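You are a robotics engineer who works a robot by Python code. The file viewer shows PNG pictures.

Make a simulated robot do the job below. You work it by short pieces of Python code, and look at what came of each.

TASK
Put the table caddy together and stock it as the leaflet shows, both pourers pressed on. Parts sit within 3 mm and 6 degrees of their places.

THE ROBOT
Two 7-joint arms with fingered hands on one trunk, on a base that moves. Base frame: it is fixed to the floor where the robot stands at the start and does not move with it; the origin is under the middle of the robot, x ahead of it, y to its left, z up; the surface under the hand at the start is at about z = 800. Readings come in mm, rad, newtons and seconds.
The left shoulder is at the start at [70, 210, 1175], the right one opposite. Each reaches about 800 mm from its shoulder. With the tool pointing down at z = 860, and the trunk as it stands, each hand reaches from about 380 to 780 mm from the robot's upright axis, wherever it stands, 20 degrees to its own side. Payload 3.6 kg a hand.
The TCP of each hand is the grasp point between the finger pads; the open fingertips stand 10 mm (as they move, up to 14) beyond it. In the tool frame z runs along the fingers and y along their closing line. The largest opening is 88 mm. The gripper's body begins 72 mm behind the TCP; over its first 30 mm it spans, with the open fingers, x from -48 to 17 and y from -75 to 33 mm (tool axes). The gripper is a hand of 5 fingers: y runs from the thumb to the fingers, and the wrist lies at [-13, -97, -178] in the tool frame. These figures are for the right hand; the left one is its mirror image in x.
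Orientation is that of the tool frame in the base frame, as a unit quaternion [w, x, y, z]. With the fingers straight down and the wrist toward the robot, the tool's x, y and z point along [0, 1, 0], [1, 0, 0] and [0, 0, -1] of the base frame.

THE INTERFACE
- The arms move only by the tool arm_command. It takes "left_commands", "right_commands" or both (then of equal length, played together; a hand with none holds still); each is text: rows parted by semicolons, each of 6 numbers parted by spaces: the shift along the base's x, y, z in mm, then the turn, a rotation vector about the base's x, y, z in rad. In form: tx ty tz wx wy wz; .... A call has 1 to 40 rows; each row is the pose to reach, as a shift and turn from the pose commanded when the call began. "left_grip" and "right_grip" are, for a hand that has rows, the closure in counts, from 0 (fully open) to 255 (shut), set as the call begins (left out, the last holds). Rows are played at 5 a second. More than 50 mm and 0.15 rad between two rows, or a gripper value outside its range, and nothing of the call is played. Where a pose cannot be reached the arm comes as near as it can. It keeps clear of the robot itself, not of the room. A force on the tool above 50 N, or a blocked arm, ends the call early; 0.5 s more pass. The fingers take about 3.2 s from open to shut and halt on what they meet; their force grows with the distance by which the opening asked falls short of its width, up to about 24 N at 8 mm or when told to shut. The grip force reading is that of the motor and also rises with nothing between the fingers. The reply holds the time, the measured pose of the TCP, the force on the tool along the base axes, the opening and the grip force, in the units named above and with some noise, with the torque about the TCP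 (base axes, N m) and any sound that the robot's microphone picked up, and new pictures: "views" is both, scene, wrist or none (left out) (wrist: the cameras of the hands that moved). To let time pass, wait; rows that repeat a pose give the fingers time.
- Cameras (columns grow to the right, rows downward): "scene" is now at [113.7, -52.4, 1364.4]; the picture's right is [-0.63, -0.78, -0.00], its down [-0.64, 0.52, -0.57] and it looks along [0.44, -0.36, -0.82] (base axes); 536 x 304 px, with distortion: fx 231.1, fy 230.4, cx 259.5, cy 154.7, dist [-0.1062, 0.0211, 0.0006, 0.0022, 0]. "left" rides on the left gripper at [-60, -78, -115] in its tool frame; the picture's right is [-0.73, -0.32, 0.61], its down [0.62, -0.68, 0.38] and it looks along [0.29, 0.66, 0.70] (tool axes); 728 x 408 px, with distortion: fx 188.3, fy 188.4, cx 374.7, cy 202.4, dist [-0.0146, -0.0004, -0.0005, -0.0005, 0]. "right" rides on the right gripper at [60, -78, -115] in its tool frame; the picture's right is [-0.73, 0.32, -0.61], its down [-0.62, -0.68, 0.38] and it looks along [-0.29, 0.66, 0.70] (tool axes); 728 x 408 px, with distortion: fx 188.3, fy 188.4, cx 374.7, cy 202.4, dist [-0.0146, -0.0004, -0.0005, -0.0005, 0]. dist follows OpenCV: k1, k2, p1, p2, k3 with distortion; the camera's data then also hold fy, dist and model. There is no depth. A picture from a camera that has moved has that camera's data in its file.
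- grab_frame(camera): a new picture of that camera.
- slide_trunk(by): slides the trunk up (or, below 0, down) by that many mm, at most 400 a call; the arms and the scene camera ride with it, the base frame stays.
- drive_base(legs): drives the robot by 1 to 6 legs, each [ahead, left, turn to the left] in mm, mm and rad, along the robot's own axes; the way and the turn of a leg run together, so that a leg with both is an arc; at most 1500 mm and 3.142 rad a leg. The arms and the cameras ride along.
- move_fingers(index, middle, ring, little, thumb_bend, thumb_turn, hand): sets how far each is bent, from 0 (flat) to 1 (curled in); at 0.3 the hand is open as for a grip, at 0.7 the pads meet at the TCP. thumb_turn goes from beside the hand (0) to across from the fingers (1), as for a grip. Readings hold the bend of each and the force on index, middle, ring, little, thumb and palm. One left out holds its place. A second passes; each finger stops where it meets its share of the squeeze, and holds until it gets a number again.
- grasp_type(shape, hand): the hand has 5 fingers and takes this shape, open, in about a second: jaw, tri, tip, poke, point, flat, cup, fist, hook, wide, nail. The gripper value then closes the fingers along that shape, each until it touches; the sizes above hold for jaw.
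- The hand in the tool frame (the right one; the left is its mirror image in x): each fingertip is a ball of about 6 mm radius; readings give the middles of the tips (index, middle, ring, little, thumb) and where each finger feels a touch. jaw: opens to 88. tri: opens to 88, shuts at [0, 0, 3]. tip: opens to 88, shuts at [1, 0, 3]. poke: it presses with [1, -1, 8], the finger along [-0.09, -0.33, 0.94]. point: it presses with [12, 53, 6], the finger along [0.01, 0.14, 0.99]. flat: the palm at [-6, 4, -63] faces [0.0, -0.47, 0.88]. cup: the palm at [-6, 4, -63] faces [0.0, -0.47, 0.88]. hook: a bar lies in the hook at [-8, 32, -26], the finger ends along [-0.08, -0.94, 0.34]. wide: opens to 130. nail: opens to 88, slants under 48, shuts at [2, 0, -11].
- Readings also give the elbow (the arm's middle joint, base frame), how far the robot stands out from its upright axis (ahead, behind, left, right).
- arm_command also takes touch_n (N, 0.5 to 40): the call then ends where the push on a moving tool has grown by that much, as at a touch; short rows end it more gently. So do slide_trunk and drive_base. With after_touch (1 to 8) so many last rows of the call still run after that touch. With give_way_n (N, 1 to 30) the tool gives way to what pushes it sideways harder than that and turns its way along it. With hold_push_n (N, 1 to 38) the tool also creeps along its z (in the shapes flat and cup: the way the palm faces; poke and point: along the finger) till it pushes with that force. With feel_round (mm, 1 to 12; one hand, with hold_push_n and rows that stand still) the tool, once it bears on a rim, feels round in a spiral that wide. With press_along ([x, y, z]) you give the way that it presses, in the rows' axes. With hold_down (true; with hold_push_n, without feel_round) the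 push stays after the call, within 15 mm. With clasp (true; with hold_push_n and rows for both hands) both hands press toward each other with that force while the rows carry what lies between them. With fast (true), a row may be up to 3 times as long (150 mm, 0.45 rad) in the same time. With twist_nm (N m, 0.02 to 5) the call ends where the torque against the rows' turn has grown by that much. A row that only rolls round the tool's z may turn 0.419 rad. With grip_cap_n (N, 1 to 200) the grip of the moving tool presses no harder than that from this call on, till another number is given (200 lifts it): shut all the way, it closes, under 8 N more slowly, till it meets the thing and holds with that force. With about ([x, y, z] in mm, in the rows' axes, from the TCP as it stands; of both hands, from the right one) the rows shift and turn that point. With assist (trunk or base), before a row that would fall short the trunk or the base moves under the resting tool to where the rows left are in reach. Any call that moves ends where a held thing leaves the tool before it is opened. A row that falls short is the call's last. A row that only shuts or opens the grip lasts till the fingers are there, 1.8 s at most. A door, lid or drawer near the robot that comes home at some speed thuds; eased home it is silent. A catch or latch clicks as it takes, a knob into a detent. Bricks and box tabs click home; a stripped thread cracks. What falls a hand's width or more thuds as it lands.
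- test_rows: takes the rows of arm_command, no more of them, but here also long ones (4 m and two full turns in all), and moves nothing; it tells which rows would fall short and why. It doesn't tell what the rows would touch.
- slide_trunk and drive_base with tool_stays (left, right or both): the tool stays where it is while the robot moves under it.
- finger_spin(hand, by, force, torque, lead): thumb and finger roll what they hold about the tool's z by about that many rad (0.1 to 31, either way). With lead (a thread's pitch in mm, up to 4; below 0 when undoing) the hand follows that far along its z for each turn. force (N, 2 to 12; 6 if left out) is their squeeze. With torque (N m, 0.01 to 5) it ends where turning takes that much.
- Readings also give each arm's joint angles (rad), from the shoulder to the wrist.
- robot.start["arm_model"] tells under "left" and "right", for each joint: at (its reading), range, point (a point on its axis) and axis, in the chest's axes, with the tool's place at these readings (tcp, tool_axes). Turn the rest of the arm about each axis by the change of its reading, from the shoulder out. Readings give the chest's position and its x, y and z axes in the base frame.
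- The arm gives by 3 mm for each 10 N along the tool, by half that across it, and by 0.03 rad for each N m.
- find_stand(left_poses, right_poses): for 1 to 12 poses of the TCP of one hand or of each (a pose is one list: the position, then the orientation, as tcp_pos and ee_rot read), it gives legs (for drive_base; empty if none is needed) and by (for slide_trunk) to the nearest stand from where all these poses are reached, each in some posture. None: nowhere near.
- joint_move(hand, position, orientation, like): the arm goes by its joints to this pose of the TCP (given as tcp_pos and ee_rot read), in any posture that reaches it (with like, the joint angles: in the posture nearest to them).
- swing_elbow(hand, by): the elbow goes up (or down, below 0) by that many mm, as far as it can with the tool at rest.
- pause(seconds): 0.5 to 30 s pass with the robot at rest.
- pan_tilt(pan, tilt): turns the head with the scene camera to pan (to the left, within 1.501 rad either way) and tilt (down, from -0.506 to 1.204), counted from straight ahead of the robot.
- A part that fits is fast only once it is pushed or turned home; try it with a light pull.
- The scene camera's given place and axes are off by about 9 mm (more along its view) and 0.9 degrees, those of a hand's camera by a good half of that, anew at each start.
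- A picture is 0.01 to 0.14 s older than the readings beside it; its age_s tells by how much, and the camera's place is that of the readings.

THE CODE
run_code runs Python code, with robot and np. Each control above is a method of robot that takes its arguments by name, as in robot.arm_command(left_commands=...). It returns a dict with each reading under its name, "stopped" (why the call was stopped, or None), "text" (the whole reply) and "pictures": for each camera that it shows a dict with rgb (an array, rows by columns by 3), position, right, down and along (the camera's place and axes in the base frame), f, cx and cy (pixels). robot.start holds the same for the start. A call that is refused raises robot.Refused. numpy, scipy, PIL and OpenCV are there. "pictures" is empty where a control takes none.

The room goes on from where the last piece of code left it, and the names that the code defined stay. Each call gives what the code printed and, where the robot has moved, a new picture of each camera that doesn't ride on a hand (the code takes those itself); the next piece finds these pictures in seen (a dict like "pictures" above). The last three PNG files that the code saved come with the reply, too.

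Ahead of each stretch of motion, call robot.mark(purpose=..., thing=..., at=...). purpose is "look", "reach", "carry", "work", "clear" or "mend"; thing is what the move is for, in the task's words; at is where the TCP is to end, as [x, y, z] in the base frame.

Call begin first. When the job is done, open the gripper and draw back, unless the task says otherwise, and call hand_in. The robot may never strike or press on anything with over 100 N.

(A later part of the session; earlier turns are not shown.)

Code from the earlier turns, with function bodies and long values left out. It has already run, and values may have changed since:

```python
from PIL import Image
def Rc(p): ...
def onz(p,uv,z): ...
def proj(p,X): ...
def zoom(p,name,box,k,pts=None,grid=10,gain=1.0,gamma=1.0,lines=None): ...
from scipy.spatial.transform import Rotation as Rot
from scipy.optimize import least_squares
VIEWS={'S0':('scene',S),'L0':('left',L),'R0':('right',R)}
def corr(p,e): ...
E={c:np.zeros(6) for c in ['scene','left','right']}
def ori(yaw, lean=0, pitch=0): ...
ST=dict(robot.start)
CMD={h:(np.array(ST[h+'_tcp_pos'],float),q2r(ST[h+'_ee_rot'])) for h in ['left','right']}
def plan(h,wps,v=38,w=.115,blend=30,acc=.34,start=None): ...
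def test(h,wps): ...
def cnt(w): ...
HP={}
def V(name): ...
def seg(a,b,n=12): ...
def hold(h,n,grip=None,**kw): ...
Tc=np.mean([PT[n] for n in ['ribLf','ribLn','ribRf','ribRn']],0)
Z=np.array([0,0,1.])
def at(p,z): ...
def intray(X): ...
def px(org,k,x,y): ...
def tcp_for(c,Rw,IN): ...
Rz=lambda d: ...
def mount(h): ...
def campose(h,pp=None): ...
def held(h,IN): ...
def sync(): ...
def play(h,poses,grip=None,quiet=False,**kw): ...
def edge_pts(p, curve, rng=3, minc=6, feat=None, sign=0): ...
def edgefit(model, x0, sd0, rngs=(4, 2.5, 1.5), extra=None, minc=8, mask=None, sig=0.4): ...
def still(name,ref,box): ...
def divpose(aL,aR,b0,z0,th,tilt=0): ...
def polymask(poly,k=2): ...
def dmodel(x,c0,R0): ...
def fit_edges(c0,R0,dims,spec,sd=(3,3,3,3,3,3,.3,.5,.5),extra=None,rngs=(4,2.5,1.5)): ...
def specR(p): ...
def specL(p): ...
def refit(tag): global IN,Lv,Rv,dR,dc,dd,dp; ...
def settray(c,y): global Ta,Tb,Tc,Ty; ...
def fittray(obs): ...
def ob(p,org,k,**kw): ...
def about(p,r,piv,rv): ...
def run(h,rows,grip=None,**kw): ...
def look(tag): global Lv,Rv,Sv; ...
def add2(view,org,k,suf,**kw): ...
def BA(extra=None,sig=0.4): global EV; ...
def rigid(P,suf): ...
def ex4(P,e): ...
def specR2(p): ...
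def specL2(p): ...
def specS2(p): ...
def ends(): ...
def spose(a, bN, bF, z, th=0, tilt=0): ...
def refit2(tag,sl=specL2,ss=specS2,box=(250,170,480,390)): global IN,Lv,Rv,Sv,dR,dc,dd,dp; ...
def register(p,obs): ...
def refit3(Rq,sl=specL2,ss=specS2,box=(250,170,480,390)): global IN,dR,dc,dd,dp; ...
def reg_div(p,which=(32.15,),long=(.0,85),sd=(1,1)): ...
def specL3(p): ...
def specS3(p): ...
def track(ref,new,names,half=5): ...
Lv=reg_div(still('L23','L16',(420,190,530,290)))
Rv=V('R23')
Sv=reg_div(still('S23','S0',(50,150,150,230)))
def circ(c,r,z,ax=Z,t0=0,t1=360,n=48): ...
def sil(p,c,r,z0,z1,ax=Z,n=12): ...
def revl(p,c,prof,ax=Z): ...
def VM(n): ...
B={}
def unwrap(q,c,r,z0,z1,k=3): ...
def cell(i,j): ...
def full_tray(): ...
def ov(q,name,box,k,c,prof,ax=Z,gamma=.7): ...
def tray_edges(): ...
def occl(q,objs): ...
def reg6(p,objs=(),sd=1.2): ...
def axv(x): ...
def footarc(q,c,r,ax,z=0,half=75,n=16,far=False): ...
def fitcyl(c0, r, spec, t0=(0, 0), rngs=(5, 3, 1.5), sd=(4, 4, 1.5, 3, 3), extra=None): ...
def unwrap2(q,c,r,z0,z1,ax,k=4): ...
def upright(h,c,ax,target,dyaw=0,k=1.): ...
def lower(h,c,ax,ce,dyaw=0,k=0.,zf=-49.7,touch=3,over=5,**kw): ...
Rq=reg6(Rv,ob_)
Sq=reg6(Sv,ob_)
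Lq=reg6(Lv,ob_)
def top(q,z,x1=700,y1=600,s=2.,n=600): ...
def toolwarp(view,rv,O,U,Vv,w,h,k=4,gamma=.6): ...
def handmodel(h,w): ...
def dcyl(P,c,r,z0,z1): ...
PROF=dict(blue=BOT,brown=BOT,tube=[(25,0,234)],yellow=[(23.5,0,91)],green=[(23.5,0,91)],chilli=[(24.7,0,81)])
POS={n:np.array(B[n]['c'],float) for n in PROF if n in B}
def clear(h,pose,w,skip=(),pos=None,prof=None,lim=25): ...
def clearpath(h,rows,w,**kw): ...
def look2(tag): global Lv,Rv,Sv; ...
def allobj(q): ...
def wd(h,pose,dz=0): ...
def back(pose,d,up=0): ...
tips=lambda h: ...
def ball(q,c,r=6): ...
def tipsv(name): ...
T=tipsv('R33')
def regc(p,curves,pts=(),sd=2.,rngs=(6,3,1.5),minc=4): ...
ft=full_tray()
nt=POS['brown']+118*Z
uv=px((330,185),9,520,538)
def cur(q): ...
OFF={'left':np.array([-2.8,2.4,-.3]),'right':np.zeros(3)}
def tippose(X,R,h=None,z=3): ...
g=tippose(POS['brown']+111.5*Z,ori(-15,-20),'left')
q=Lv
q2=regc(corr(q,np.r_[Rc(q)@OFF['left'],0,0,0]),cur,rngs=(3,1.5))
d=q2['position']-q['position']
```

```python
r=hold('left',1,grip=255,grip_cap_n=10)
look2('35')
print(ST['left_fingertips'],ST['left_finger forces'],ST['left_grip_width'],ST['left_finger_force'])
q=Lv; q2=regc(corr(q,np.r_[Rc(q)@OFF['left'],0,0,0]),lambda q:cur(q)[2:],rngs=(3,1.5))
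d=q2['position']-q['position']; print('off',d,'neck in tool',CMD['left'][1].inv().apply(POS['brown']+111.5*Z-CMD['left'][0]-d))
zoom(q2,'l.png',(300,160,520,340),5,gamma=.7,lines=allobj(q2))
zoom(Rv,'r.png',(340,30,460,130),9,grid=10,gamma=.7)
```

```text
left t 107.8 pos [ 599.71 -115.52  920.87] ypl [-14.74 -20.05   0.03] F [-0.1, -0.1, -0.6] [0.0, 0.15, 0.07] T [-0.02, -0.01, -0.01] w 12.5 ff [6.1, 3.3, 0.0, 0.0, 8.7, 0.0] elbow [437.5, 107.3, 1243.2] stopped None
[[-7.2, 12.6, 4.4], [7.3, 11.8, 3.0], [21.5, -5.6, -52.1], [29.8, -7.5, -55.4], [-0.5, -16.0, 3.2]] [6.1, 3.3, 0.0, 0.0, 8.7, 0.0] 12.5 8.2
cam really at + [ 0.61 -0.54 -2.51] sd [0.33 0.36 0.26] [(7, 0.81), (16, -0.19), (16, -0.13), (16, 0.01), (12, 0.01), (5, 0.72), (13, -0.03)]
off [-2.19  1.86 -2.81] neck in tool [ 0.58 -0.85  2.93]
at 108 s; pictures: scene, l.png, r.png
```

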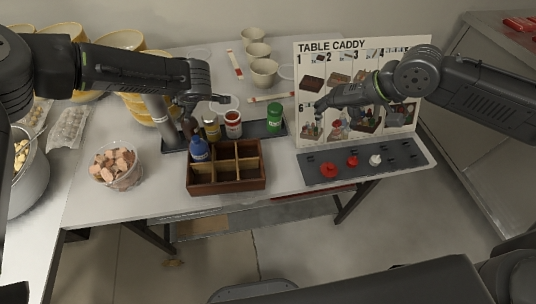

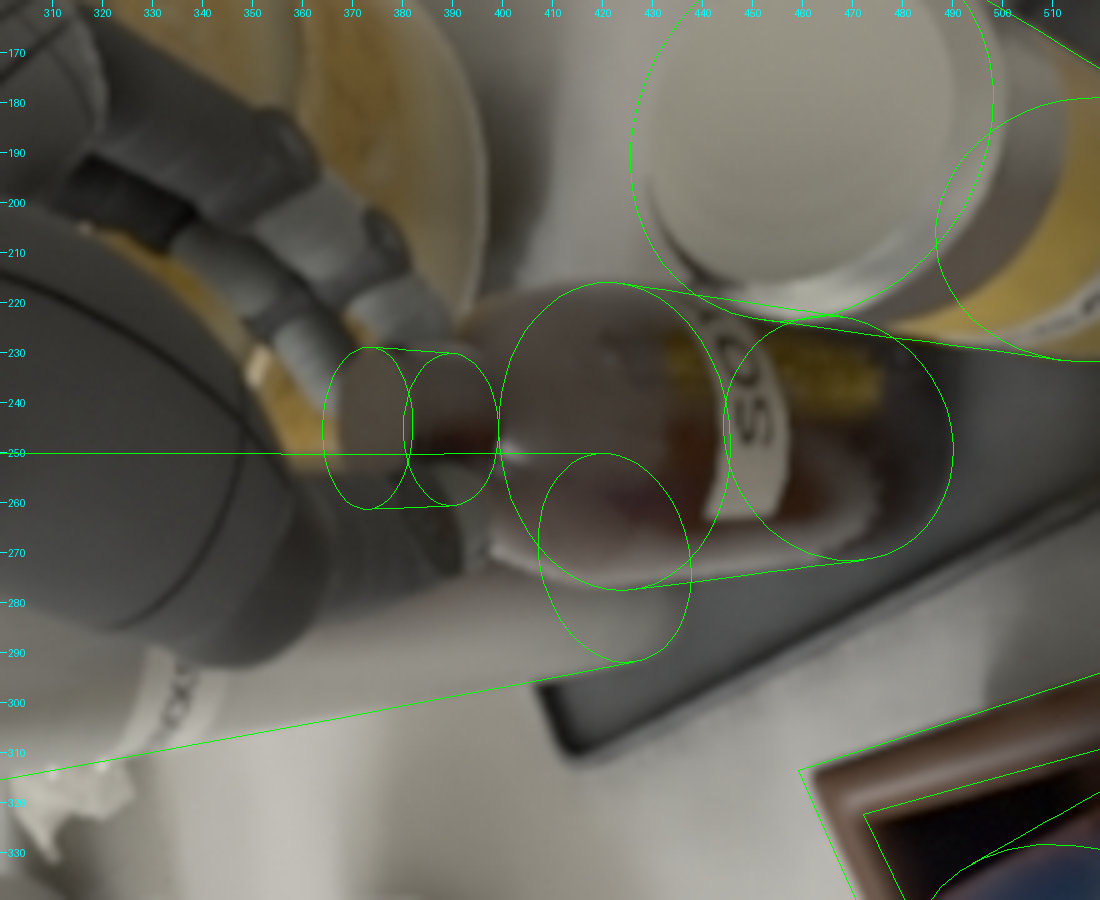

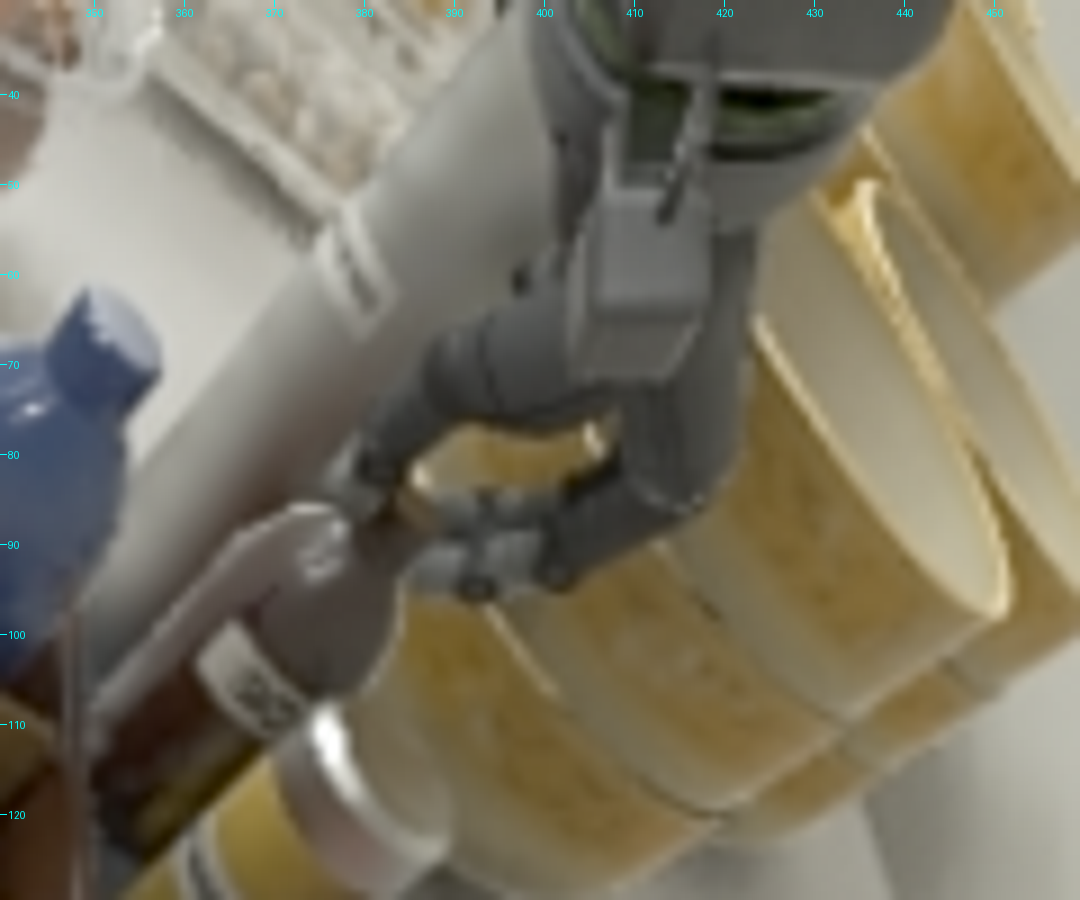

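```python
OFF['left']=np.array([-2.4,2.1,-1.3])
sync(); p0,r0=CMD['left']; c0=POS['brown']
ptrue=p0+d
def carrypose(foot,dyaw): Q=Rz(dyaw); return (np.array(foot)+Q.apply(ptrue-c0)-d,Q*r0)
def footof(pose): Q=pose[1]*r0.inv(); return pose[0]+d-Q.apply(ptrue-c0)
def T3(a,b,z): return at(Tc+a*Ta+b*Tb,z)
def objclear(name,feet):
    o={}
    for i,f in enumerate(feet):
        for n,c in POS.items():
            if n==name: continue
            dh=np.linalg.norm((f-c)[:2]); m=1e3
            for r1,a0,a1 in PROF[name]:
                for r2,b0,b1 in PROF[n]:
                    e=max(f[2]+a0-c[2]-b1,c[2]+b0-f[2]-a1); g_=dh-r1-r2
                    m=min(m,max(e,g_) if e<0 and g_<0 else np.hypot(max(e,0),max(g_,0)))
            if m<25 and (n not in o or m<o[n][0]): o[n]=(round(float(m),1),i)
    return o
print(intray(c0))
W=[carrypose(T3(120,96,880),-8),carrypose(T3(114,88,913),-22),carrypose(T3(82,24,913),-55),carrypose(T3(34,-2,905),-80),carrypose(T3(32.2,0,868),-93)]
rows=plan('left',W,v=30,w=.11,blend=22,acc=.2)
print(len(rows),clearpath('left',[(p+d,r) for p,r in rows],16,skip=['brown']),objclear('brown',[footof(p) for p in rows]))
print(test('left',rows))
```

```text
[122.48  96.32 -51.92]
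20 {'tube': (16.6, 'little', 0)} {'tube': (18.0, 0), 'yellow': (11.3, 4), 'blue': (15.1, 19)}
every row is in reach
left fingertips at the last pose, as now bent (base frame): [[466.0, -174.0, 977.0], [479.0, -179.0, 983.0], [479.0, -160.0, 1039.0], [487.0, -161.0, 1046.0], [482.0, -150.0, 980.0]]
at 108 s; pictures: scene
```

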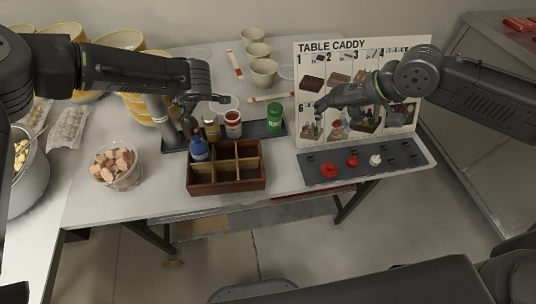

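```python
robot.mark(purpose='carry',thing='soy bottle',at=list(map(float,carrypose(T3(32.2,0,806.2),-93)[0])))
run('left',rows)
look2('36')
cb=footof(CMD['left']); print(intray(cb),ST['left_fingertips'])
POS['brown']=cb
zoom(Lv,'l.png',(300,60,728,408),3,grid=50,gamma=.7,lines=allobj(Lv))
zoom(Rv,'r.png',(260,20,440,180),6,grid=10,gamma=.7,lines=allobj(Rv))
zoom(Sv,'s.png',(160,80,290,210),8,grid=10,gamma=.7,lines=allobj(Sv))
```

```text
left t 112.3 pos [ 476.77 -165.36  984.2 ] ypl [-107.64  -19.71   -0.06] F [0.0, -0.2, -2.7] None T [0.02, 0.06, 0.01] w 11.5 ff [7.0, 3.8, 0.0, 0.0, 10.5, 0.1] elbow [435.1, 209.4, 1274.0] stopped None
[31.43  1.29 11.4 ] [[-7.1, 12.0, 3.8], [7.9, 10.5, 2.8], [20.7, -3.8, -56.0], [30.8, -5.8, -59.1], [-0.5, -16.0, 3.2]]
at 112 s; pictures: scene, l.png, r.png, s.png
```

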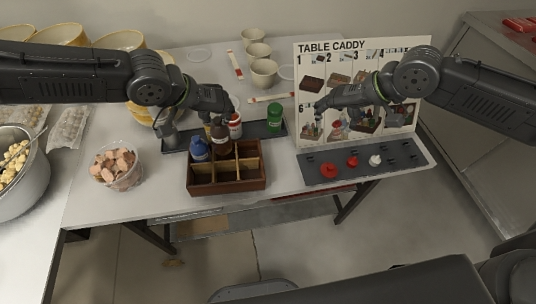

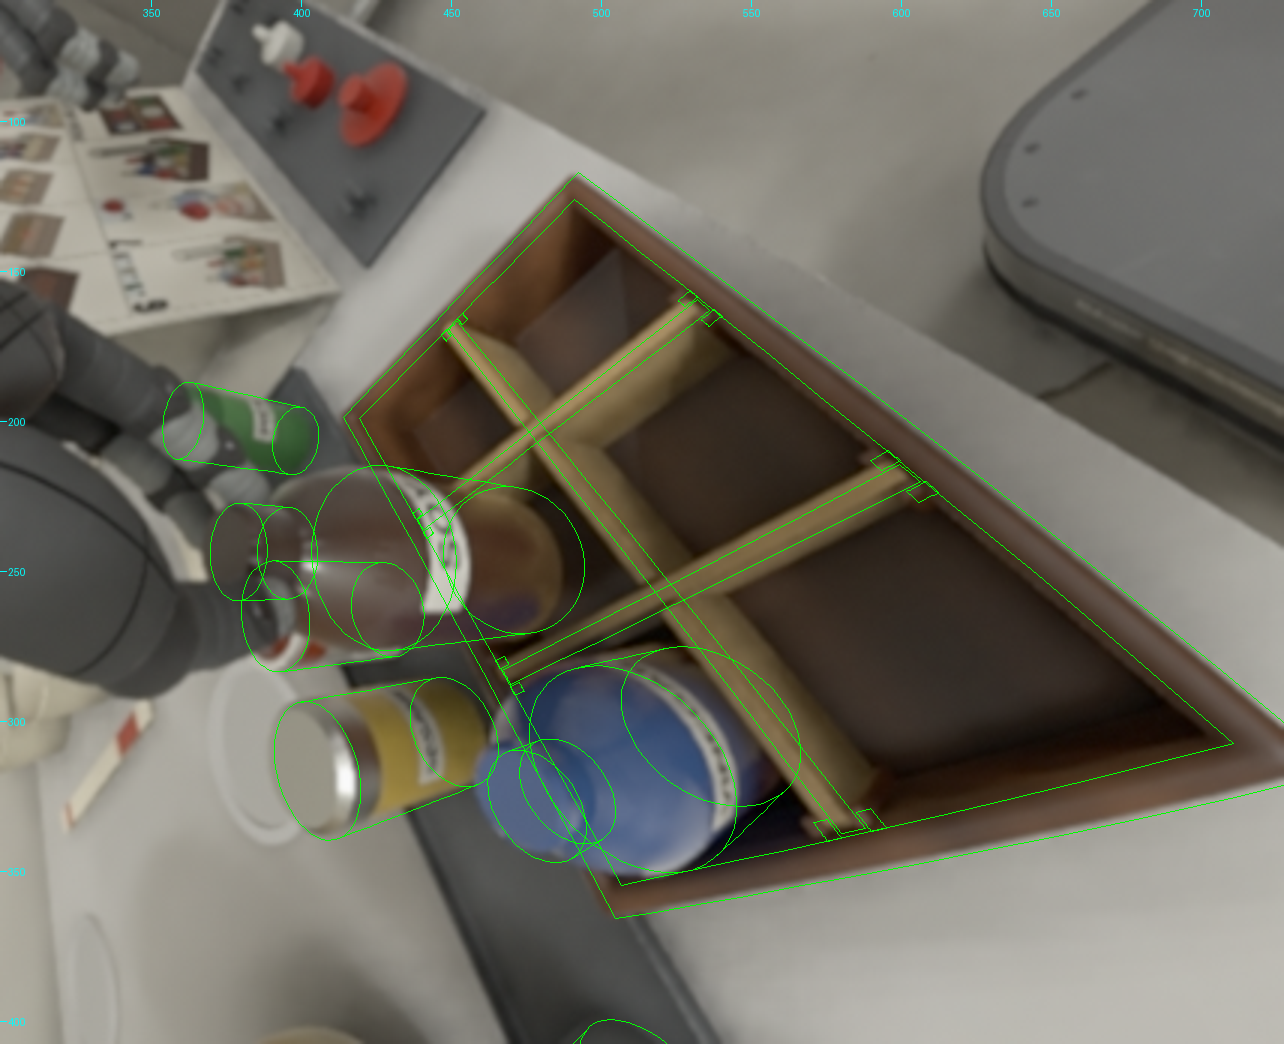

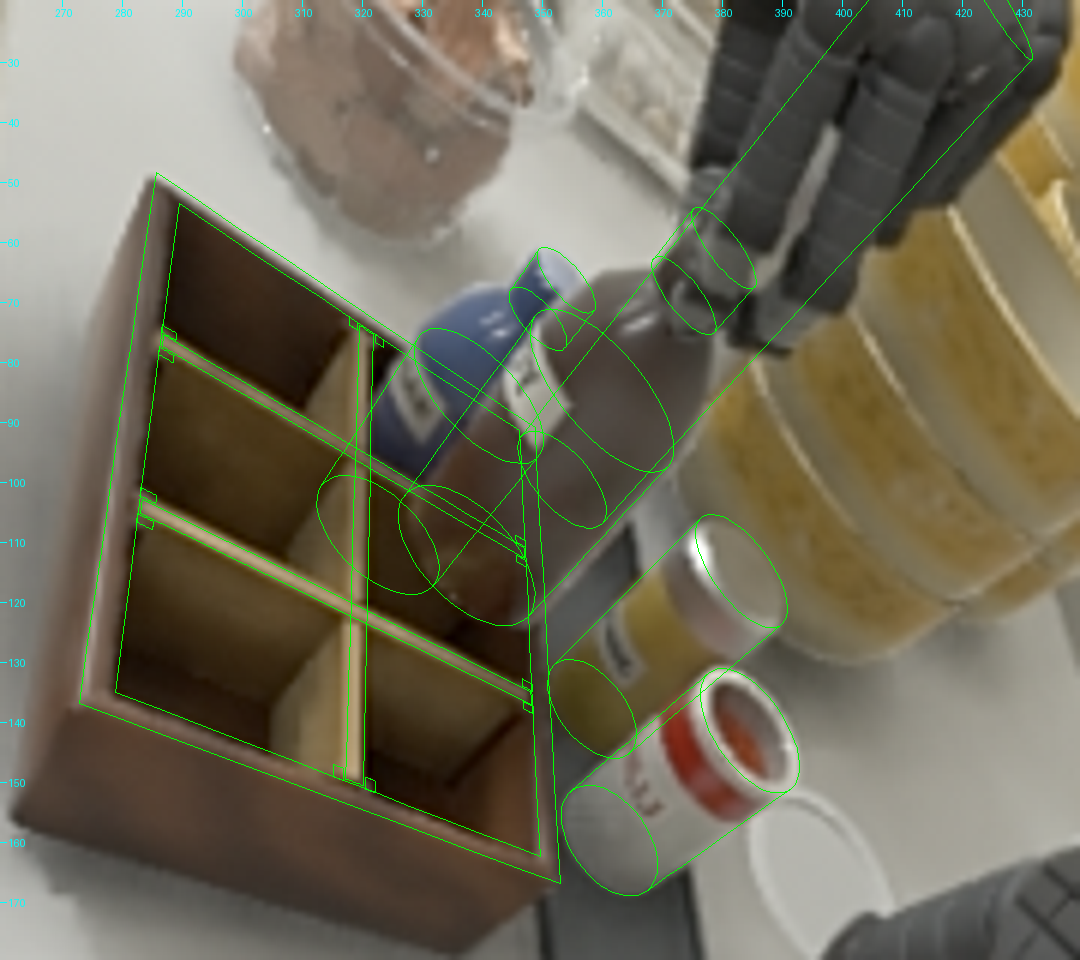

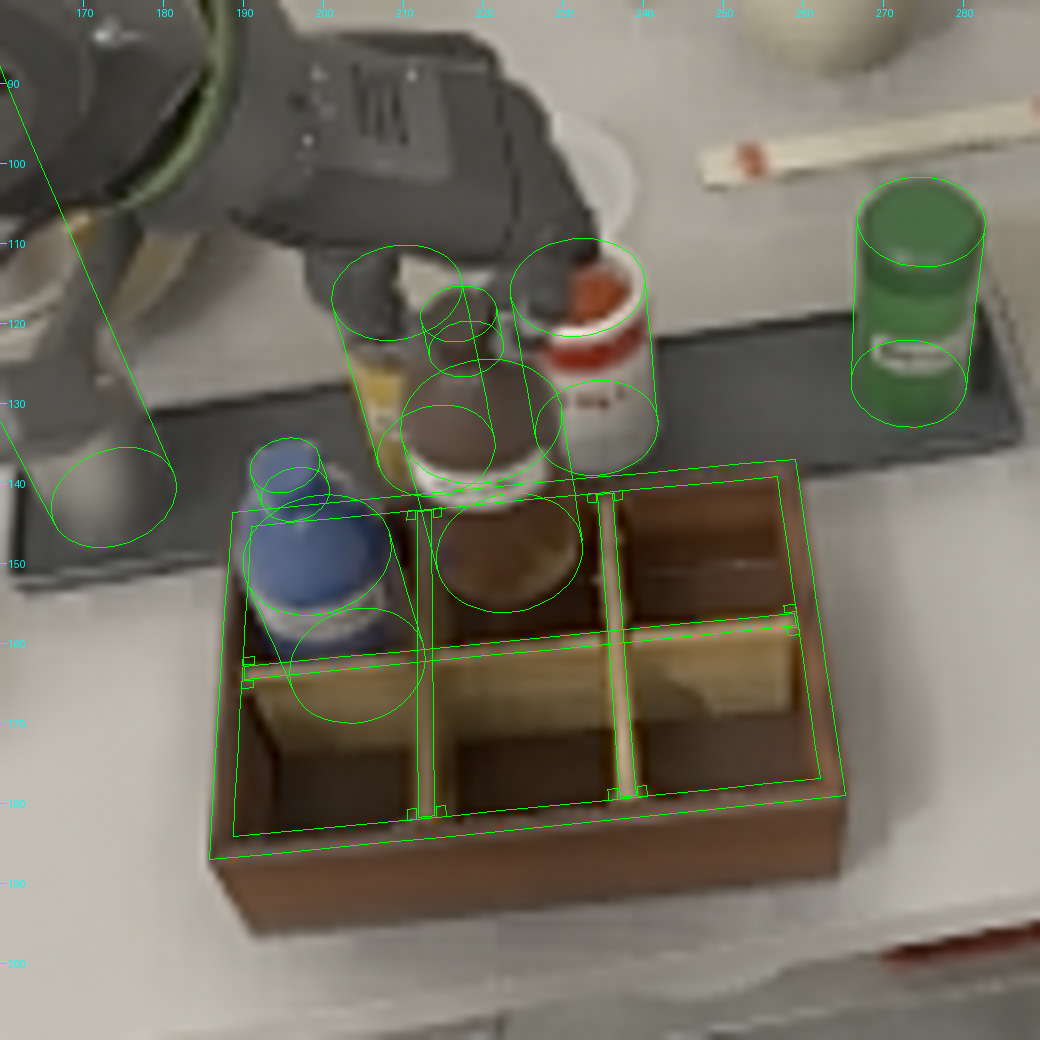

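```python
def shifted(q,d): return corr(q,np.r_[Rc(q)@d,0,0,0])
def objs(): return [(c,max(p[0] for p in PROF[n]),max(p[2] for p in PROF[n])) for n,c in POS.items()]
def regall():
    global Lq,Rq,Sq
    Lq=reg6(shifted(Lv,OFF['left']),objs()); Lq=reg6(Lq,objs(),sd=.6); Rq=reg6(shifted(Rv,OFF['right']),objs()); Sq=reg6(Sv,objs())
    print('left off',Lq['position']-Lv['position'],'right off',Rq['position']-Rv['position'])
regall()
c,ax=fitcyl(cb,25,[(Lq,'sil',5,75),(Rq,'sil',5,75),(Lq,'near',1,24.5,70),(Rq,'near',1,24.5,70),(Sq,'near',1,24.5,70),(Sq,'sil',10,75),(Lq,'near',117.5,10.3,70)],rngs=(3,2,1.5))
ov(Lq,'l.png',(350,170,560,340),5,c,B['brown']['prof'],ax)
ov(Rq,'r.png',(300,40,410,150),9,c,B['brown']['prof'],ax)
Image.fromarray(np.vstack([unwrap2(q,c,25,45,85,ax) for q in (Lq,Rq,Sq)])).save('u.png')
```

```text
reg [ 1.37  0.3  -0.13] px [ 0.41 -1.45] n 89
reg [0.17 0.02 0.  ] px [ 0.09 -0.21] n 88
reg [ 0.87 -0.93  0.13] px [-0.8  -0.58] n 75
reg [ 0.19 -0.31  0.16] px [-0.11  0.21] n 79
left off [-0.86  2.42 -1.43] right off [ 0.87 -0.93  0.13]
foot [36.17  2.47 10.34] tilt [-1.53 -1.72] sd [0.27 0.25 0.44 0.26 0.24] [(9, 0.26), (12, 0.05), (12, 0.08), (12, -0.54), (16, -0.01), (15, -0.13), (16, -0.12), (12, -0.08), (12, 0.09), (13, -0.04)]
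at 112 s; pictures: l.png, r.png, u.png
```

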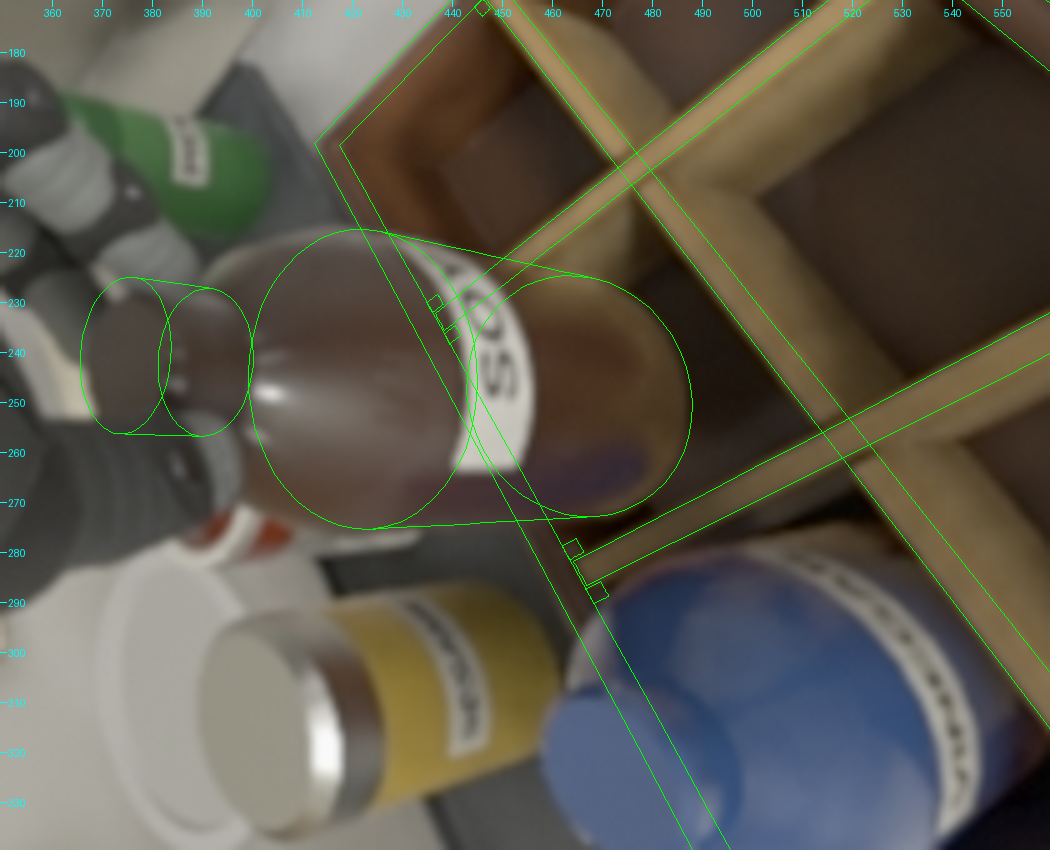

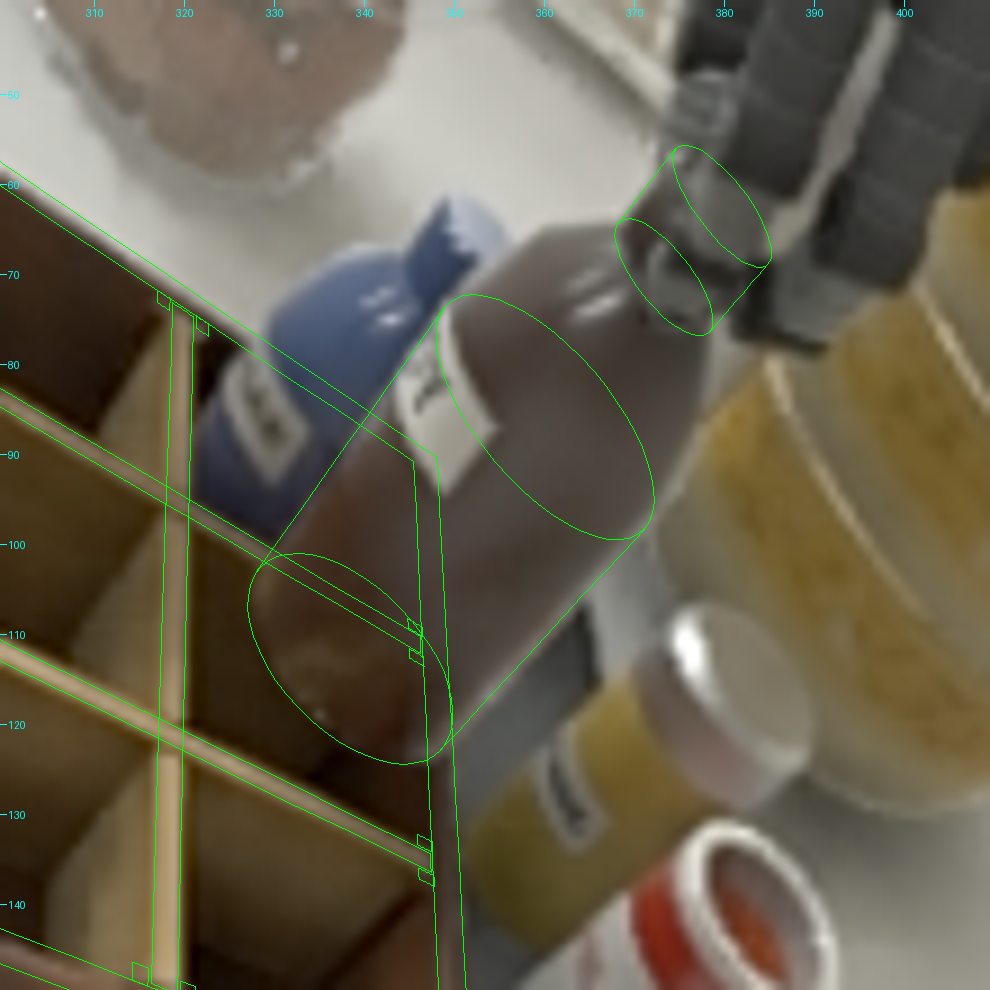

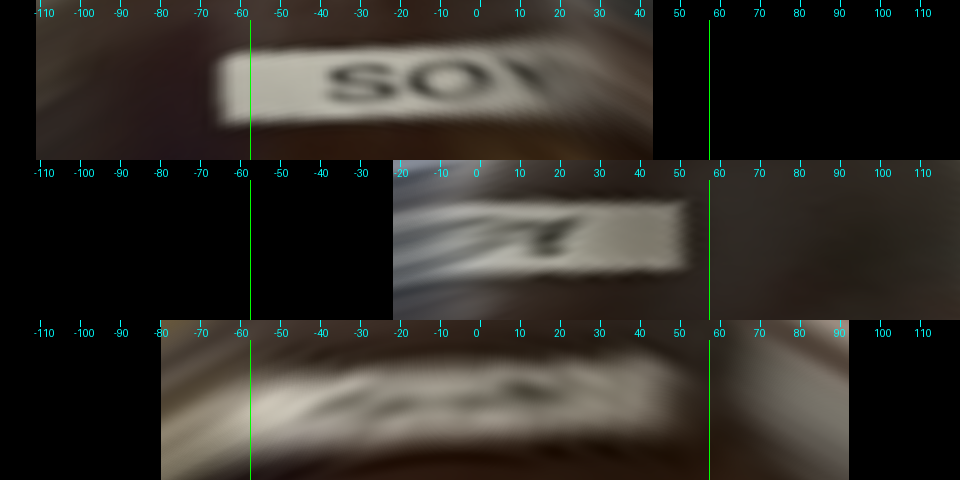

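```python
def enter(h,c,ax,ce,dyaw=0,k=1.,zf=-41,touch=4,step=5,dc=None):
    sync(); p,r=CMD[h]; z0=intray(c)[2]; dc=dc or max(4,z0)
    t=upright(h,c,ax,ce+z0*Z,dyaw,k); D_=z0-zf
    ds=list(np.linspace(0,dc,4)[1:])+list(np.linspace(dc,D_,int(np.ceil((D_-dc)/step))+1)[1:])
    rows=[]
    for d in ds:
        s=min(1,d/dc); rows.append((p+(t[0]-p)*s-d*Z,Rot.from_rotvec(s*(t[1]*r.inv()).as_rotvec())*r))
    run(h,rows,touch_n=touch); print('went',CMD[h][0]-p,'of',rows[-1][0]-p)
    return ce+zf*Z
POS['brown']=enter('left',c,ax,cell(1,0),6.5,.85)
look2('37'); regall()
def measb(c0,zs=45):
    return fitcyl(c0,25,[(Lq,'sil',zs+8,78),(Rq,'sil',zs+12,78),(Sq,'sil',zs,78),(Lq,'near',117.5,10.3,70),(Sq,'far',117.5,10.5,70)],rngs=(3,2,1.5),sd=(3,3,.7,.8,.8))
c,ax=measb(POS['brown'])
print('at 65:',intray(c+65*ax))
ov(Lq,'l.png',(350,170,560,340),5,c,B['brown']['prof'],ax)
ov(Rq,'r.png',(300,50,410,160),9,c,B['brown']['prof'],ax)
Image.fromarray(np.vstack([unwrap2(q,c,25,45,85,ax) for q in (Lq,Rq,Sq)])).save('u.png')
```

```text
left t 115.2 pos [ 475.52 -164.22  932.46] ypl [-100.77  -18.41    1.4 ] F [0.1, 0.8, -2.5] None T [0.02, 0.01, 0.05] w 11.5 ff [6.8, 3.8, 0.0, 0.0, 10.5, 0.0] elbow [440.6, 203.2, 1243.3] stopped None
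went [ -1.25   1.14 -51.74] of [ -0.95   1.   -51.27]
reg [ 1.54  0.22 -0.  ] px [ 0.95 -1.69] n 74
reg [ 0.43 -0.    0.1 ] px [ 0.43 -0.45] n 75
reg [ 0.78 -0.85  0.1 ] px [-0.72 -0.53] n 49
reg [ 0.23 -0.3   0.2 ] px [-0.09  0.24] n 59
left off [-0.43  2.32 -1.21] right off [ 0.78 -0.85  0.1 ]
foot [ 31.81   1.76 -40.46] tilt [ 0.34 -0.1 ] sd [0.68 0.7  0.52 0.54 0.46] [(12, 0.15), (12, -0.14), (12, -0.29), (12, 0.57), (12, -0.43), (12, -0.37), (10, 0.2), (16, 0.12)]
at 65: [32.2   1.65 24.54]
at 115 s; pictures: scene, l.png, r.png, u.png
```

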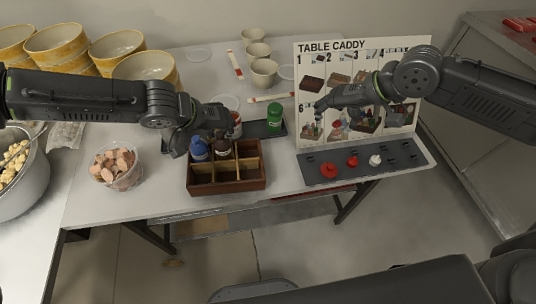

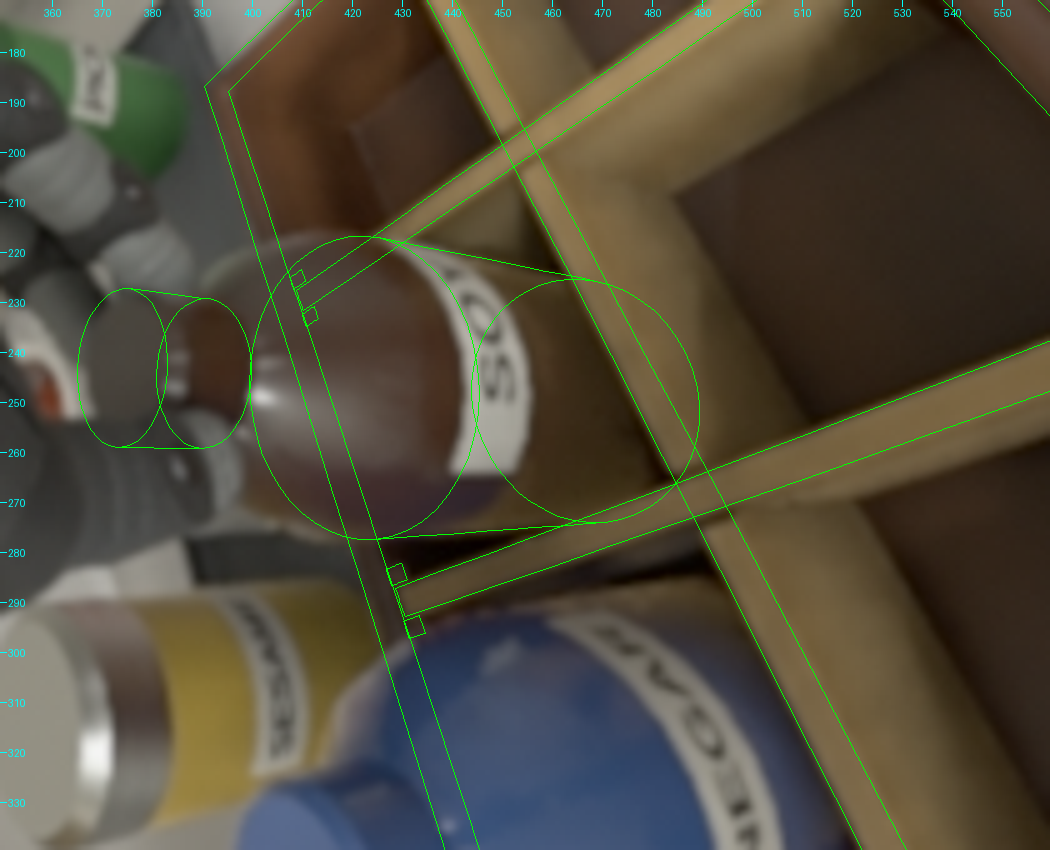

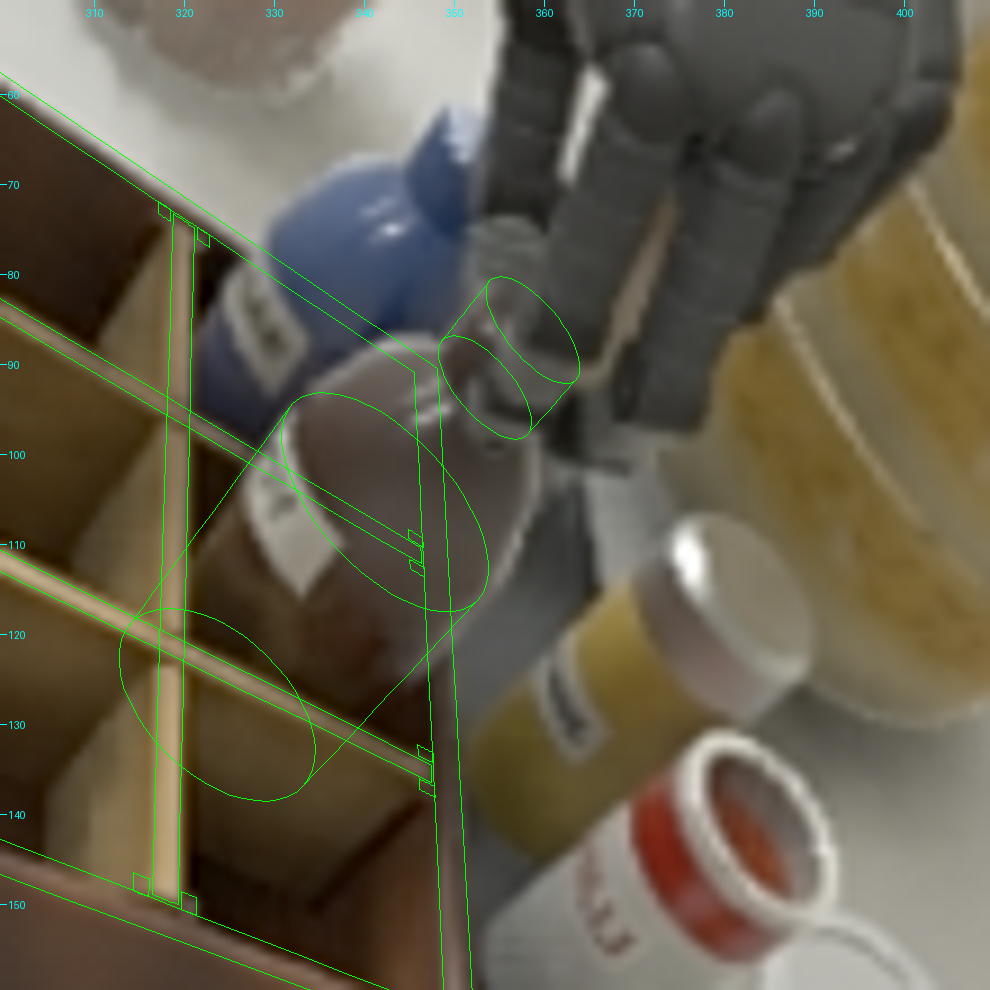

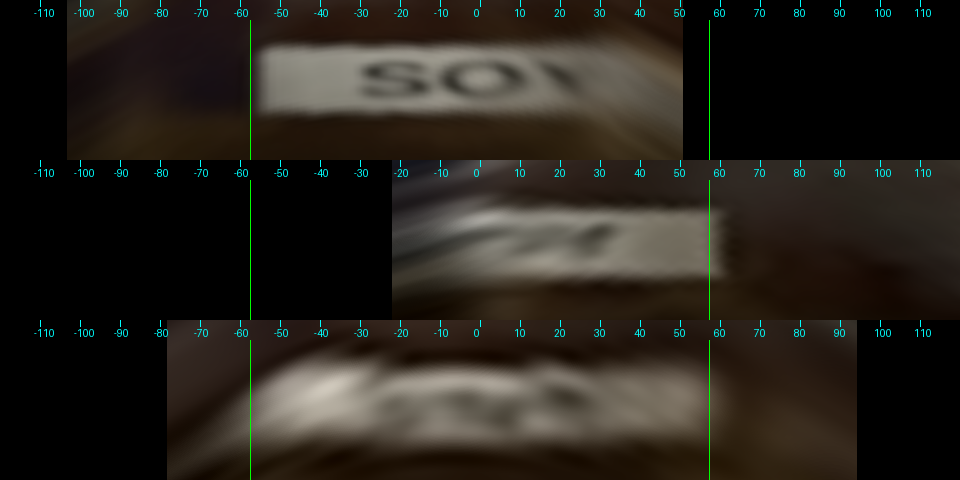

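```python
c=T3(32.0,1.1,Tc[2]-41)
lower('left',c,Z,cell(1,0),dyaw=-2,touch=3,over=4)
POS['brown']=cell(1,0)-49.7*Z
look2('38'); regall(); c,ax=measb(POS['brown'],52); print(intray(c+65*ax),ST['left_wrist_force'],ST['left_finger forces'])
```

```text
left t 117.0 pos [ 475.2  -165.14  925.77] ypl [-102.87  -18.26    1.21] F [0.9, -1.1, -0.3] None T [-0.02, 0.03, 0.01] w 11.5 ff [7.1, 4.4, 0.1, 0.0, 10.9, 0.0] elbow [443.6, 202.2, 1231.6] stopped stopped in row 6 (left hand): the force on the tool changed by as much as was asked; the commanded pose now lies on the row's line, as far along as the tool got
   >> stopped in row 6 (left hand): the force on the tool changed by as much as was asked; the commanded pose now lies on the row's line, as far along as the tool got
went [-0.32 -0.92 -6.69] of -8.700000000000003
reg [ 1.71  0.14 -0.6 ] px [ 0.69 -1.97] n 71
reg [ 0.42  0.04 -0.06] px [ 0.25 -0.55] n 72
reg [ 0.72 -0.84  0.09] px [-0.67 -0.52] n 47
reg [ 0.27 -0.37  0.23] px [-0.11  0.29] n 62
left off [-0.27  2.28 -1.97] right off [ 0.72 -0.84  0.09]
foot [ 31.97   0.9  -49.63] tilt [-0.21  0.11] sd [0.7  0.73 0.51 0.54 0.46] [(12, -0.02), (12, -0.0), (12, -0.41), (12, 0.47), (12, 0.3), (12, -0.39), (12, -0.03), (14, -0.2)]
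[31.74  1.03 15.37] [0.9, -1.1, -0.3] [7.1, 4.4, 0.1, 0.0, 10.9, 0.0]
at 117 s; pictures: scene
```

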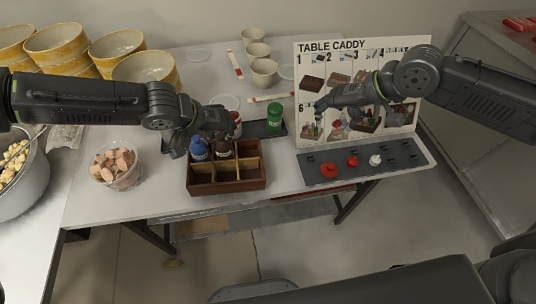

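```python
POS['brown']=T3(31.8,.9,Tc[2]-49.7)
sync(); p0,r0=CMD['left']
for yaw in (-60,-75,-85):
    gT=tippose(POS['tube']+212*Z,ori(yaw),'left')
    W=[(p0+35*Z,r0),(at(p0*.7+gT[0]*.3,1040),ori(-103*.6+yaw*.4,-11)),(at(p0*.15+gT[0]*.85,1082),ori(yaw,-1)),back(gT,45)]
    rows=plan('left',W,v=38,w=.115,blend=25)
    plT=tippose(cell(1,-1)+(212-49.7)*Z,ori(yaw-3),'left')
    print(yaw,len(rows),clearpath('left',rows[:3],40),clearpath('left',rows[3:],72))
    print(test('left',rows+[gT,back(gT,135),back(plT,133),plT]))
zoom(V('S32'),'s.png',(90,30,210,150),8,gamma=.7)
zoom(V('R32'),'r.png',(360,0,480,140),7,gamma=.7)
```

```text
-60 11 {'blue': (24.6, 'thumb', 0), 'brown': (10.9, 'thumb', 0)} {'tube': (22.4, 'thumb', 7)}
every row is in reach
left fingertips at the last pose, as now bent (base frame): [[451.0, -239.0, 1017.0], [464.0, -231.0, 1018.0], [469.0, -212.0, 1076.0], [477.0, -207.0, 1080.0], [445.0, -211.0, 1018.0]]
-75 10 {'blue': (24.2, 'thumb', 0), 'brown': (10.4, 'thumb', 0)} {'tube': (22.6, 'thumb', 6)}
every row is in reach
left fingertips at the last pose, as now bent (base frame): [[448.0, -238.0, 1017.0], [462.0, -234.0, 1018.0], [472.0, -217.0, 1076.0], [481.0, -214.0, 1080.0], [449.0, -210.0, 1018.0]]
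-85 10 {'blue': (24.2, 'thumb', 0), 'brown': (10.4, 'thumb', 0)} {'tube': (22.8, 'thumb', 6)}
every row is in reach
left fingertips at the last pose, as now bent (base frame): [[445.0, -237.0, 1017.0], [460.0, -236.0, 1018.0], [473.0, -220.0, 1076.0], [483.0, -219.0, 1080.0], [451.0, -209.0, 1018.0]]
at 117 s; pictures: scene, s.png, r.png
```

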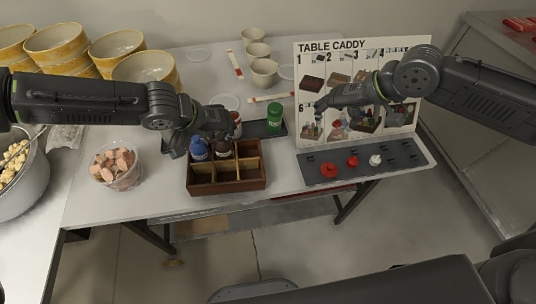

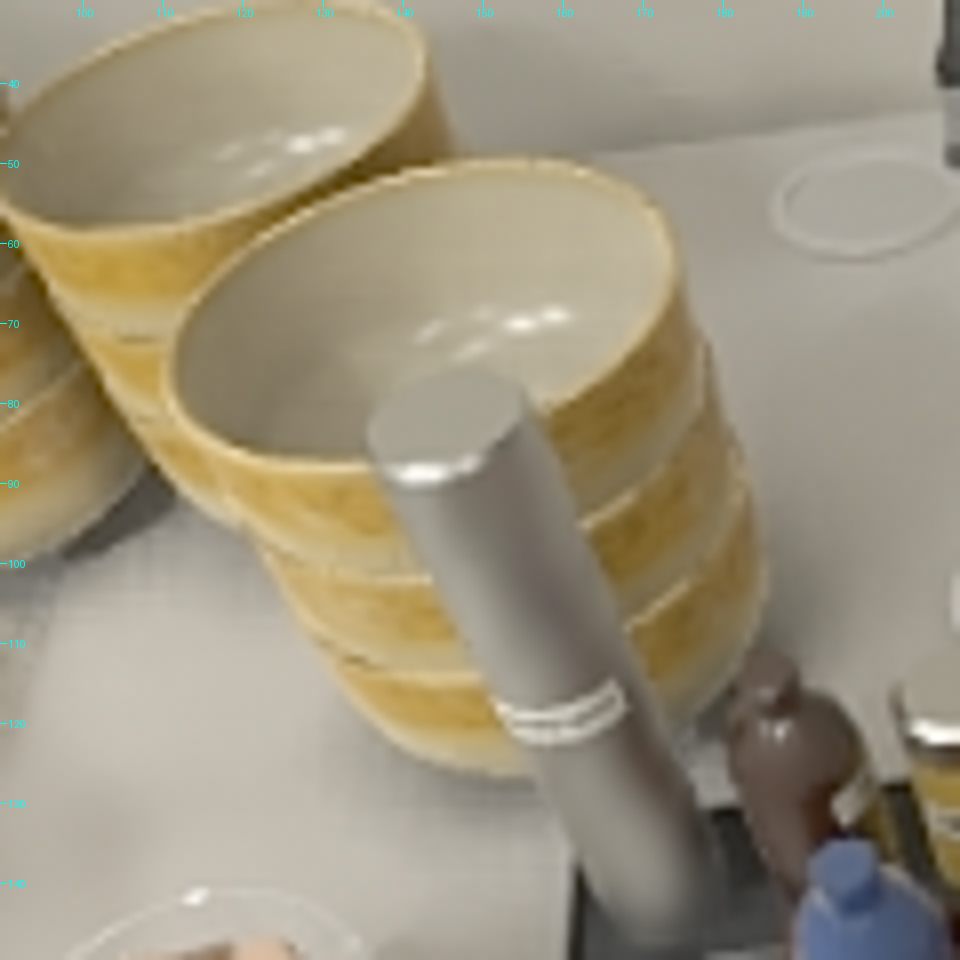

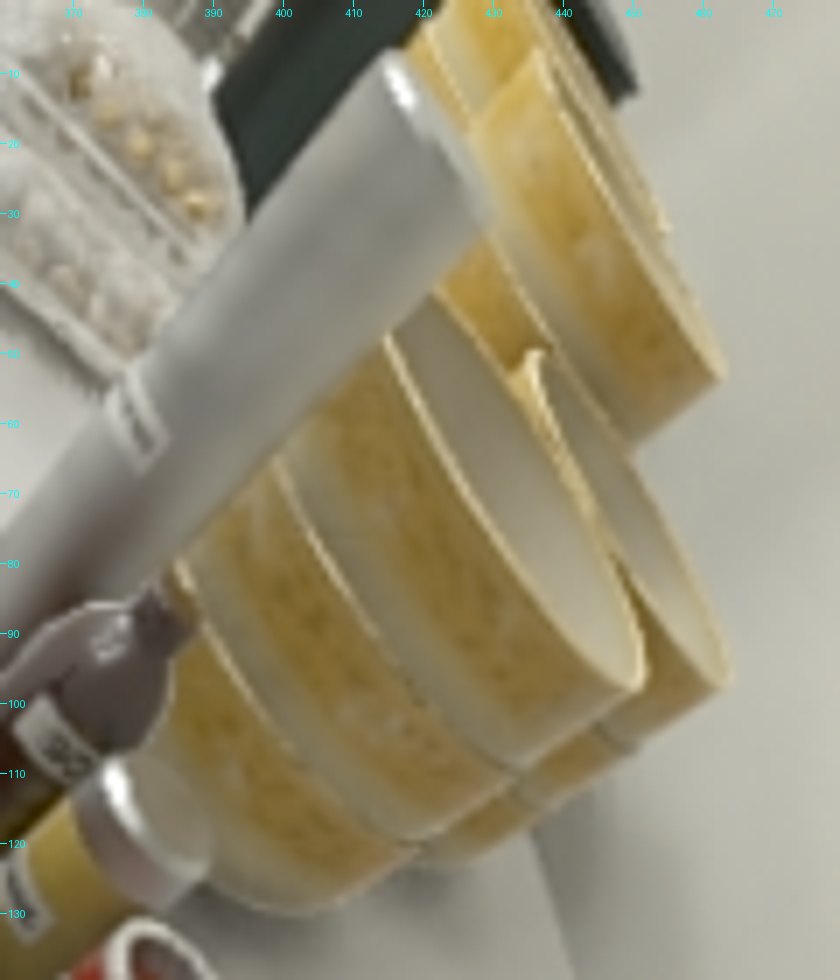

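```python
ps=[(V('S32'),px((90,30),8,*p)) for p in [(168,385),(330,195),(520,160),(678,260),(600,375),(290,462)]]+[(V('R32'),px((360,0),7,*p)) for p in [(388,338),(500,550),(625,690),(642,650),(540,425)]]
def f(x): return [np.min(np.linalg.norm(proj(q,x[:3]+x[3]*np.c_[np.cos(np.linspace(0,6.283,3000)),np.sin(np.linspace(0,6.283,3000)),np.zeros(3000)])-uv,axis=1)) for q,uv in ps]
s=least_squares(f,[750,-70,980,80],diff_step=1e-3); print(s.x,s.fun.round(1),np.linalg.norm(s.x[:2]-POS['tube'][:2])-s.x[3]-25)
POS['bowls']=at(s.x,801.5); PROF['bowls']=[(s.x[3]+2,0,s.x[2]-800)]
```

```text
[783.17 -57.13 983.81  94.03] [0.1 0.5 0.1 0.3 0.1 0.3 0.  0.1 0.3 0.7 0.3] 38.93117662342621
at 117 s; pictures: none, as the robot has not moved
```

```python
sync(); p0,r0=CMD['left']; yaw=-80
gT=tippose(POS['tube']+212*Z,ori(yaw),'left')
robot.mark(purpose='clear',thing='soy bottle',at=list(map(float,p0+35*Z)))
hold('left',1,grip=cnt(34),quiet=True)
robot.mark(purpose='reach',thing='chopstick tube',at=list(map(float,gT[0])))
W=[(p0+35*Z,r0),(at(p0*.7+gT[0]*.3,1040),ori(-103*.6+yaw*.4,-11)),(at(p0*.15+gT[0]*.85,1080),ori(yaw,-1)),back(gT,38)]
rows=plan('left',W,v=38,w=.115,blend=25,acc=.3)
print(clearpath('left',rows[3:],72))
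run('left',rows,grip=cnt(70))
look2('39')
zoom(shifted(Lv,OFF['left']),'l.png',(300,60,728,408),3,grid=50,gamma=.7,lines=allobj(shifted(Lv,OFF['left'])))
zoom(Rv,'r.png',(260,0,460,180),5.5,grid=10,gamma=.7,lines=allobj(Rv))
```

```text
{'tube': (16.9, 'thumb', 6)}
left t 121.2 pos [ 627.63  -52.15 1056.28] ypl [-80.13  -0.01   0.25] F [0.3, -0.3, -0.6] None T [-0.02, -0.02, 0.03] w 72.4 ff [0.0, 0.0, 0.0, 0.0, 0.1, 0.1] elbow [428.7, 266.7, 1247.4] stopped None
at 121 s; pictures: scene, l.png, r.png
```

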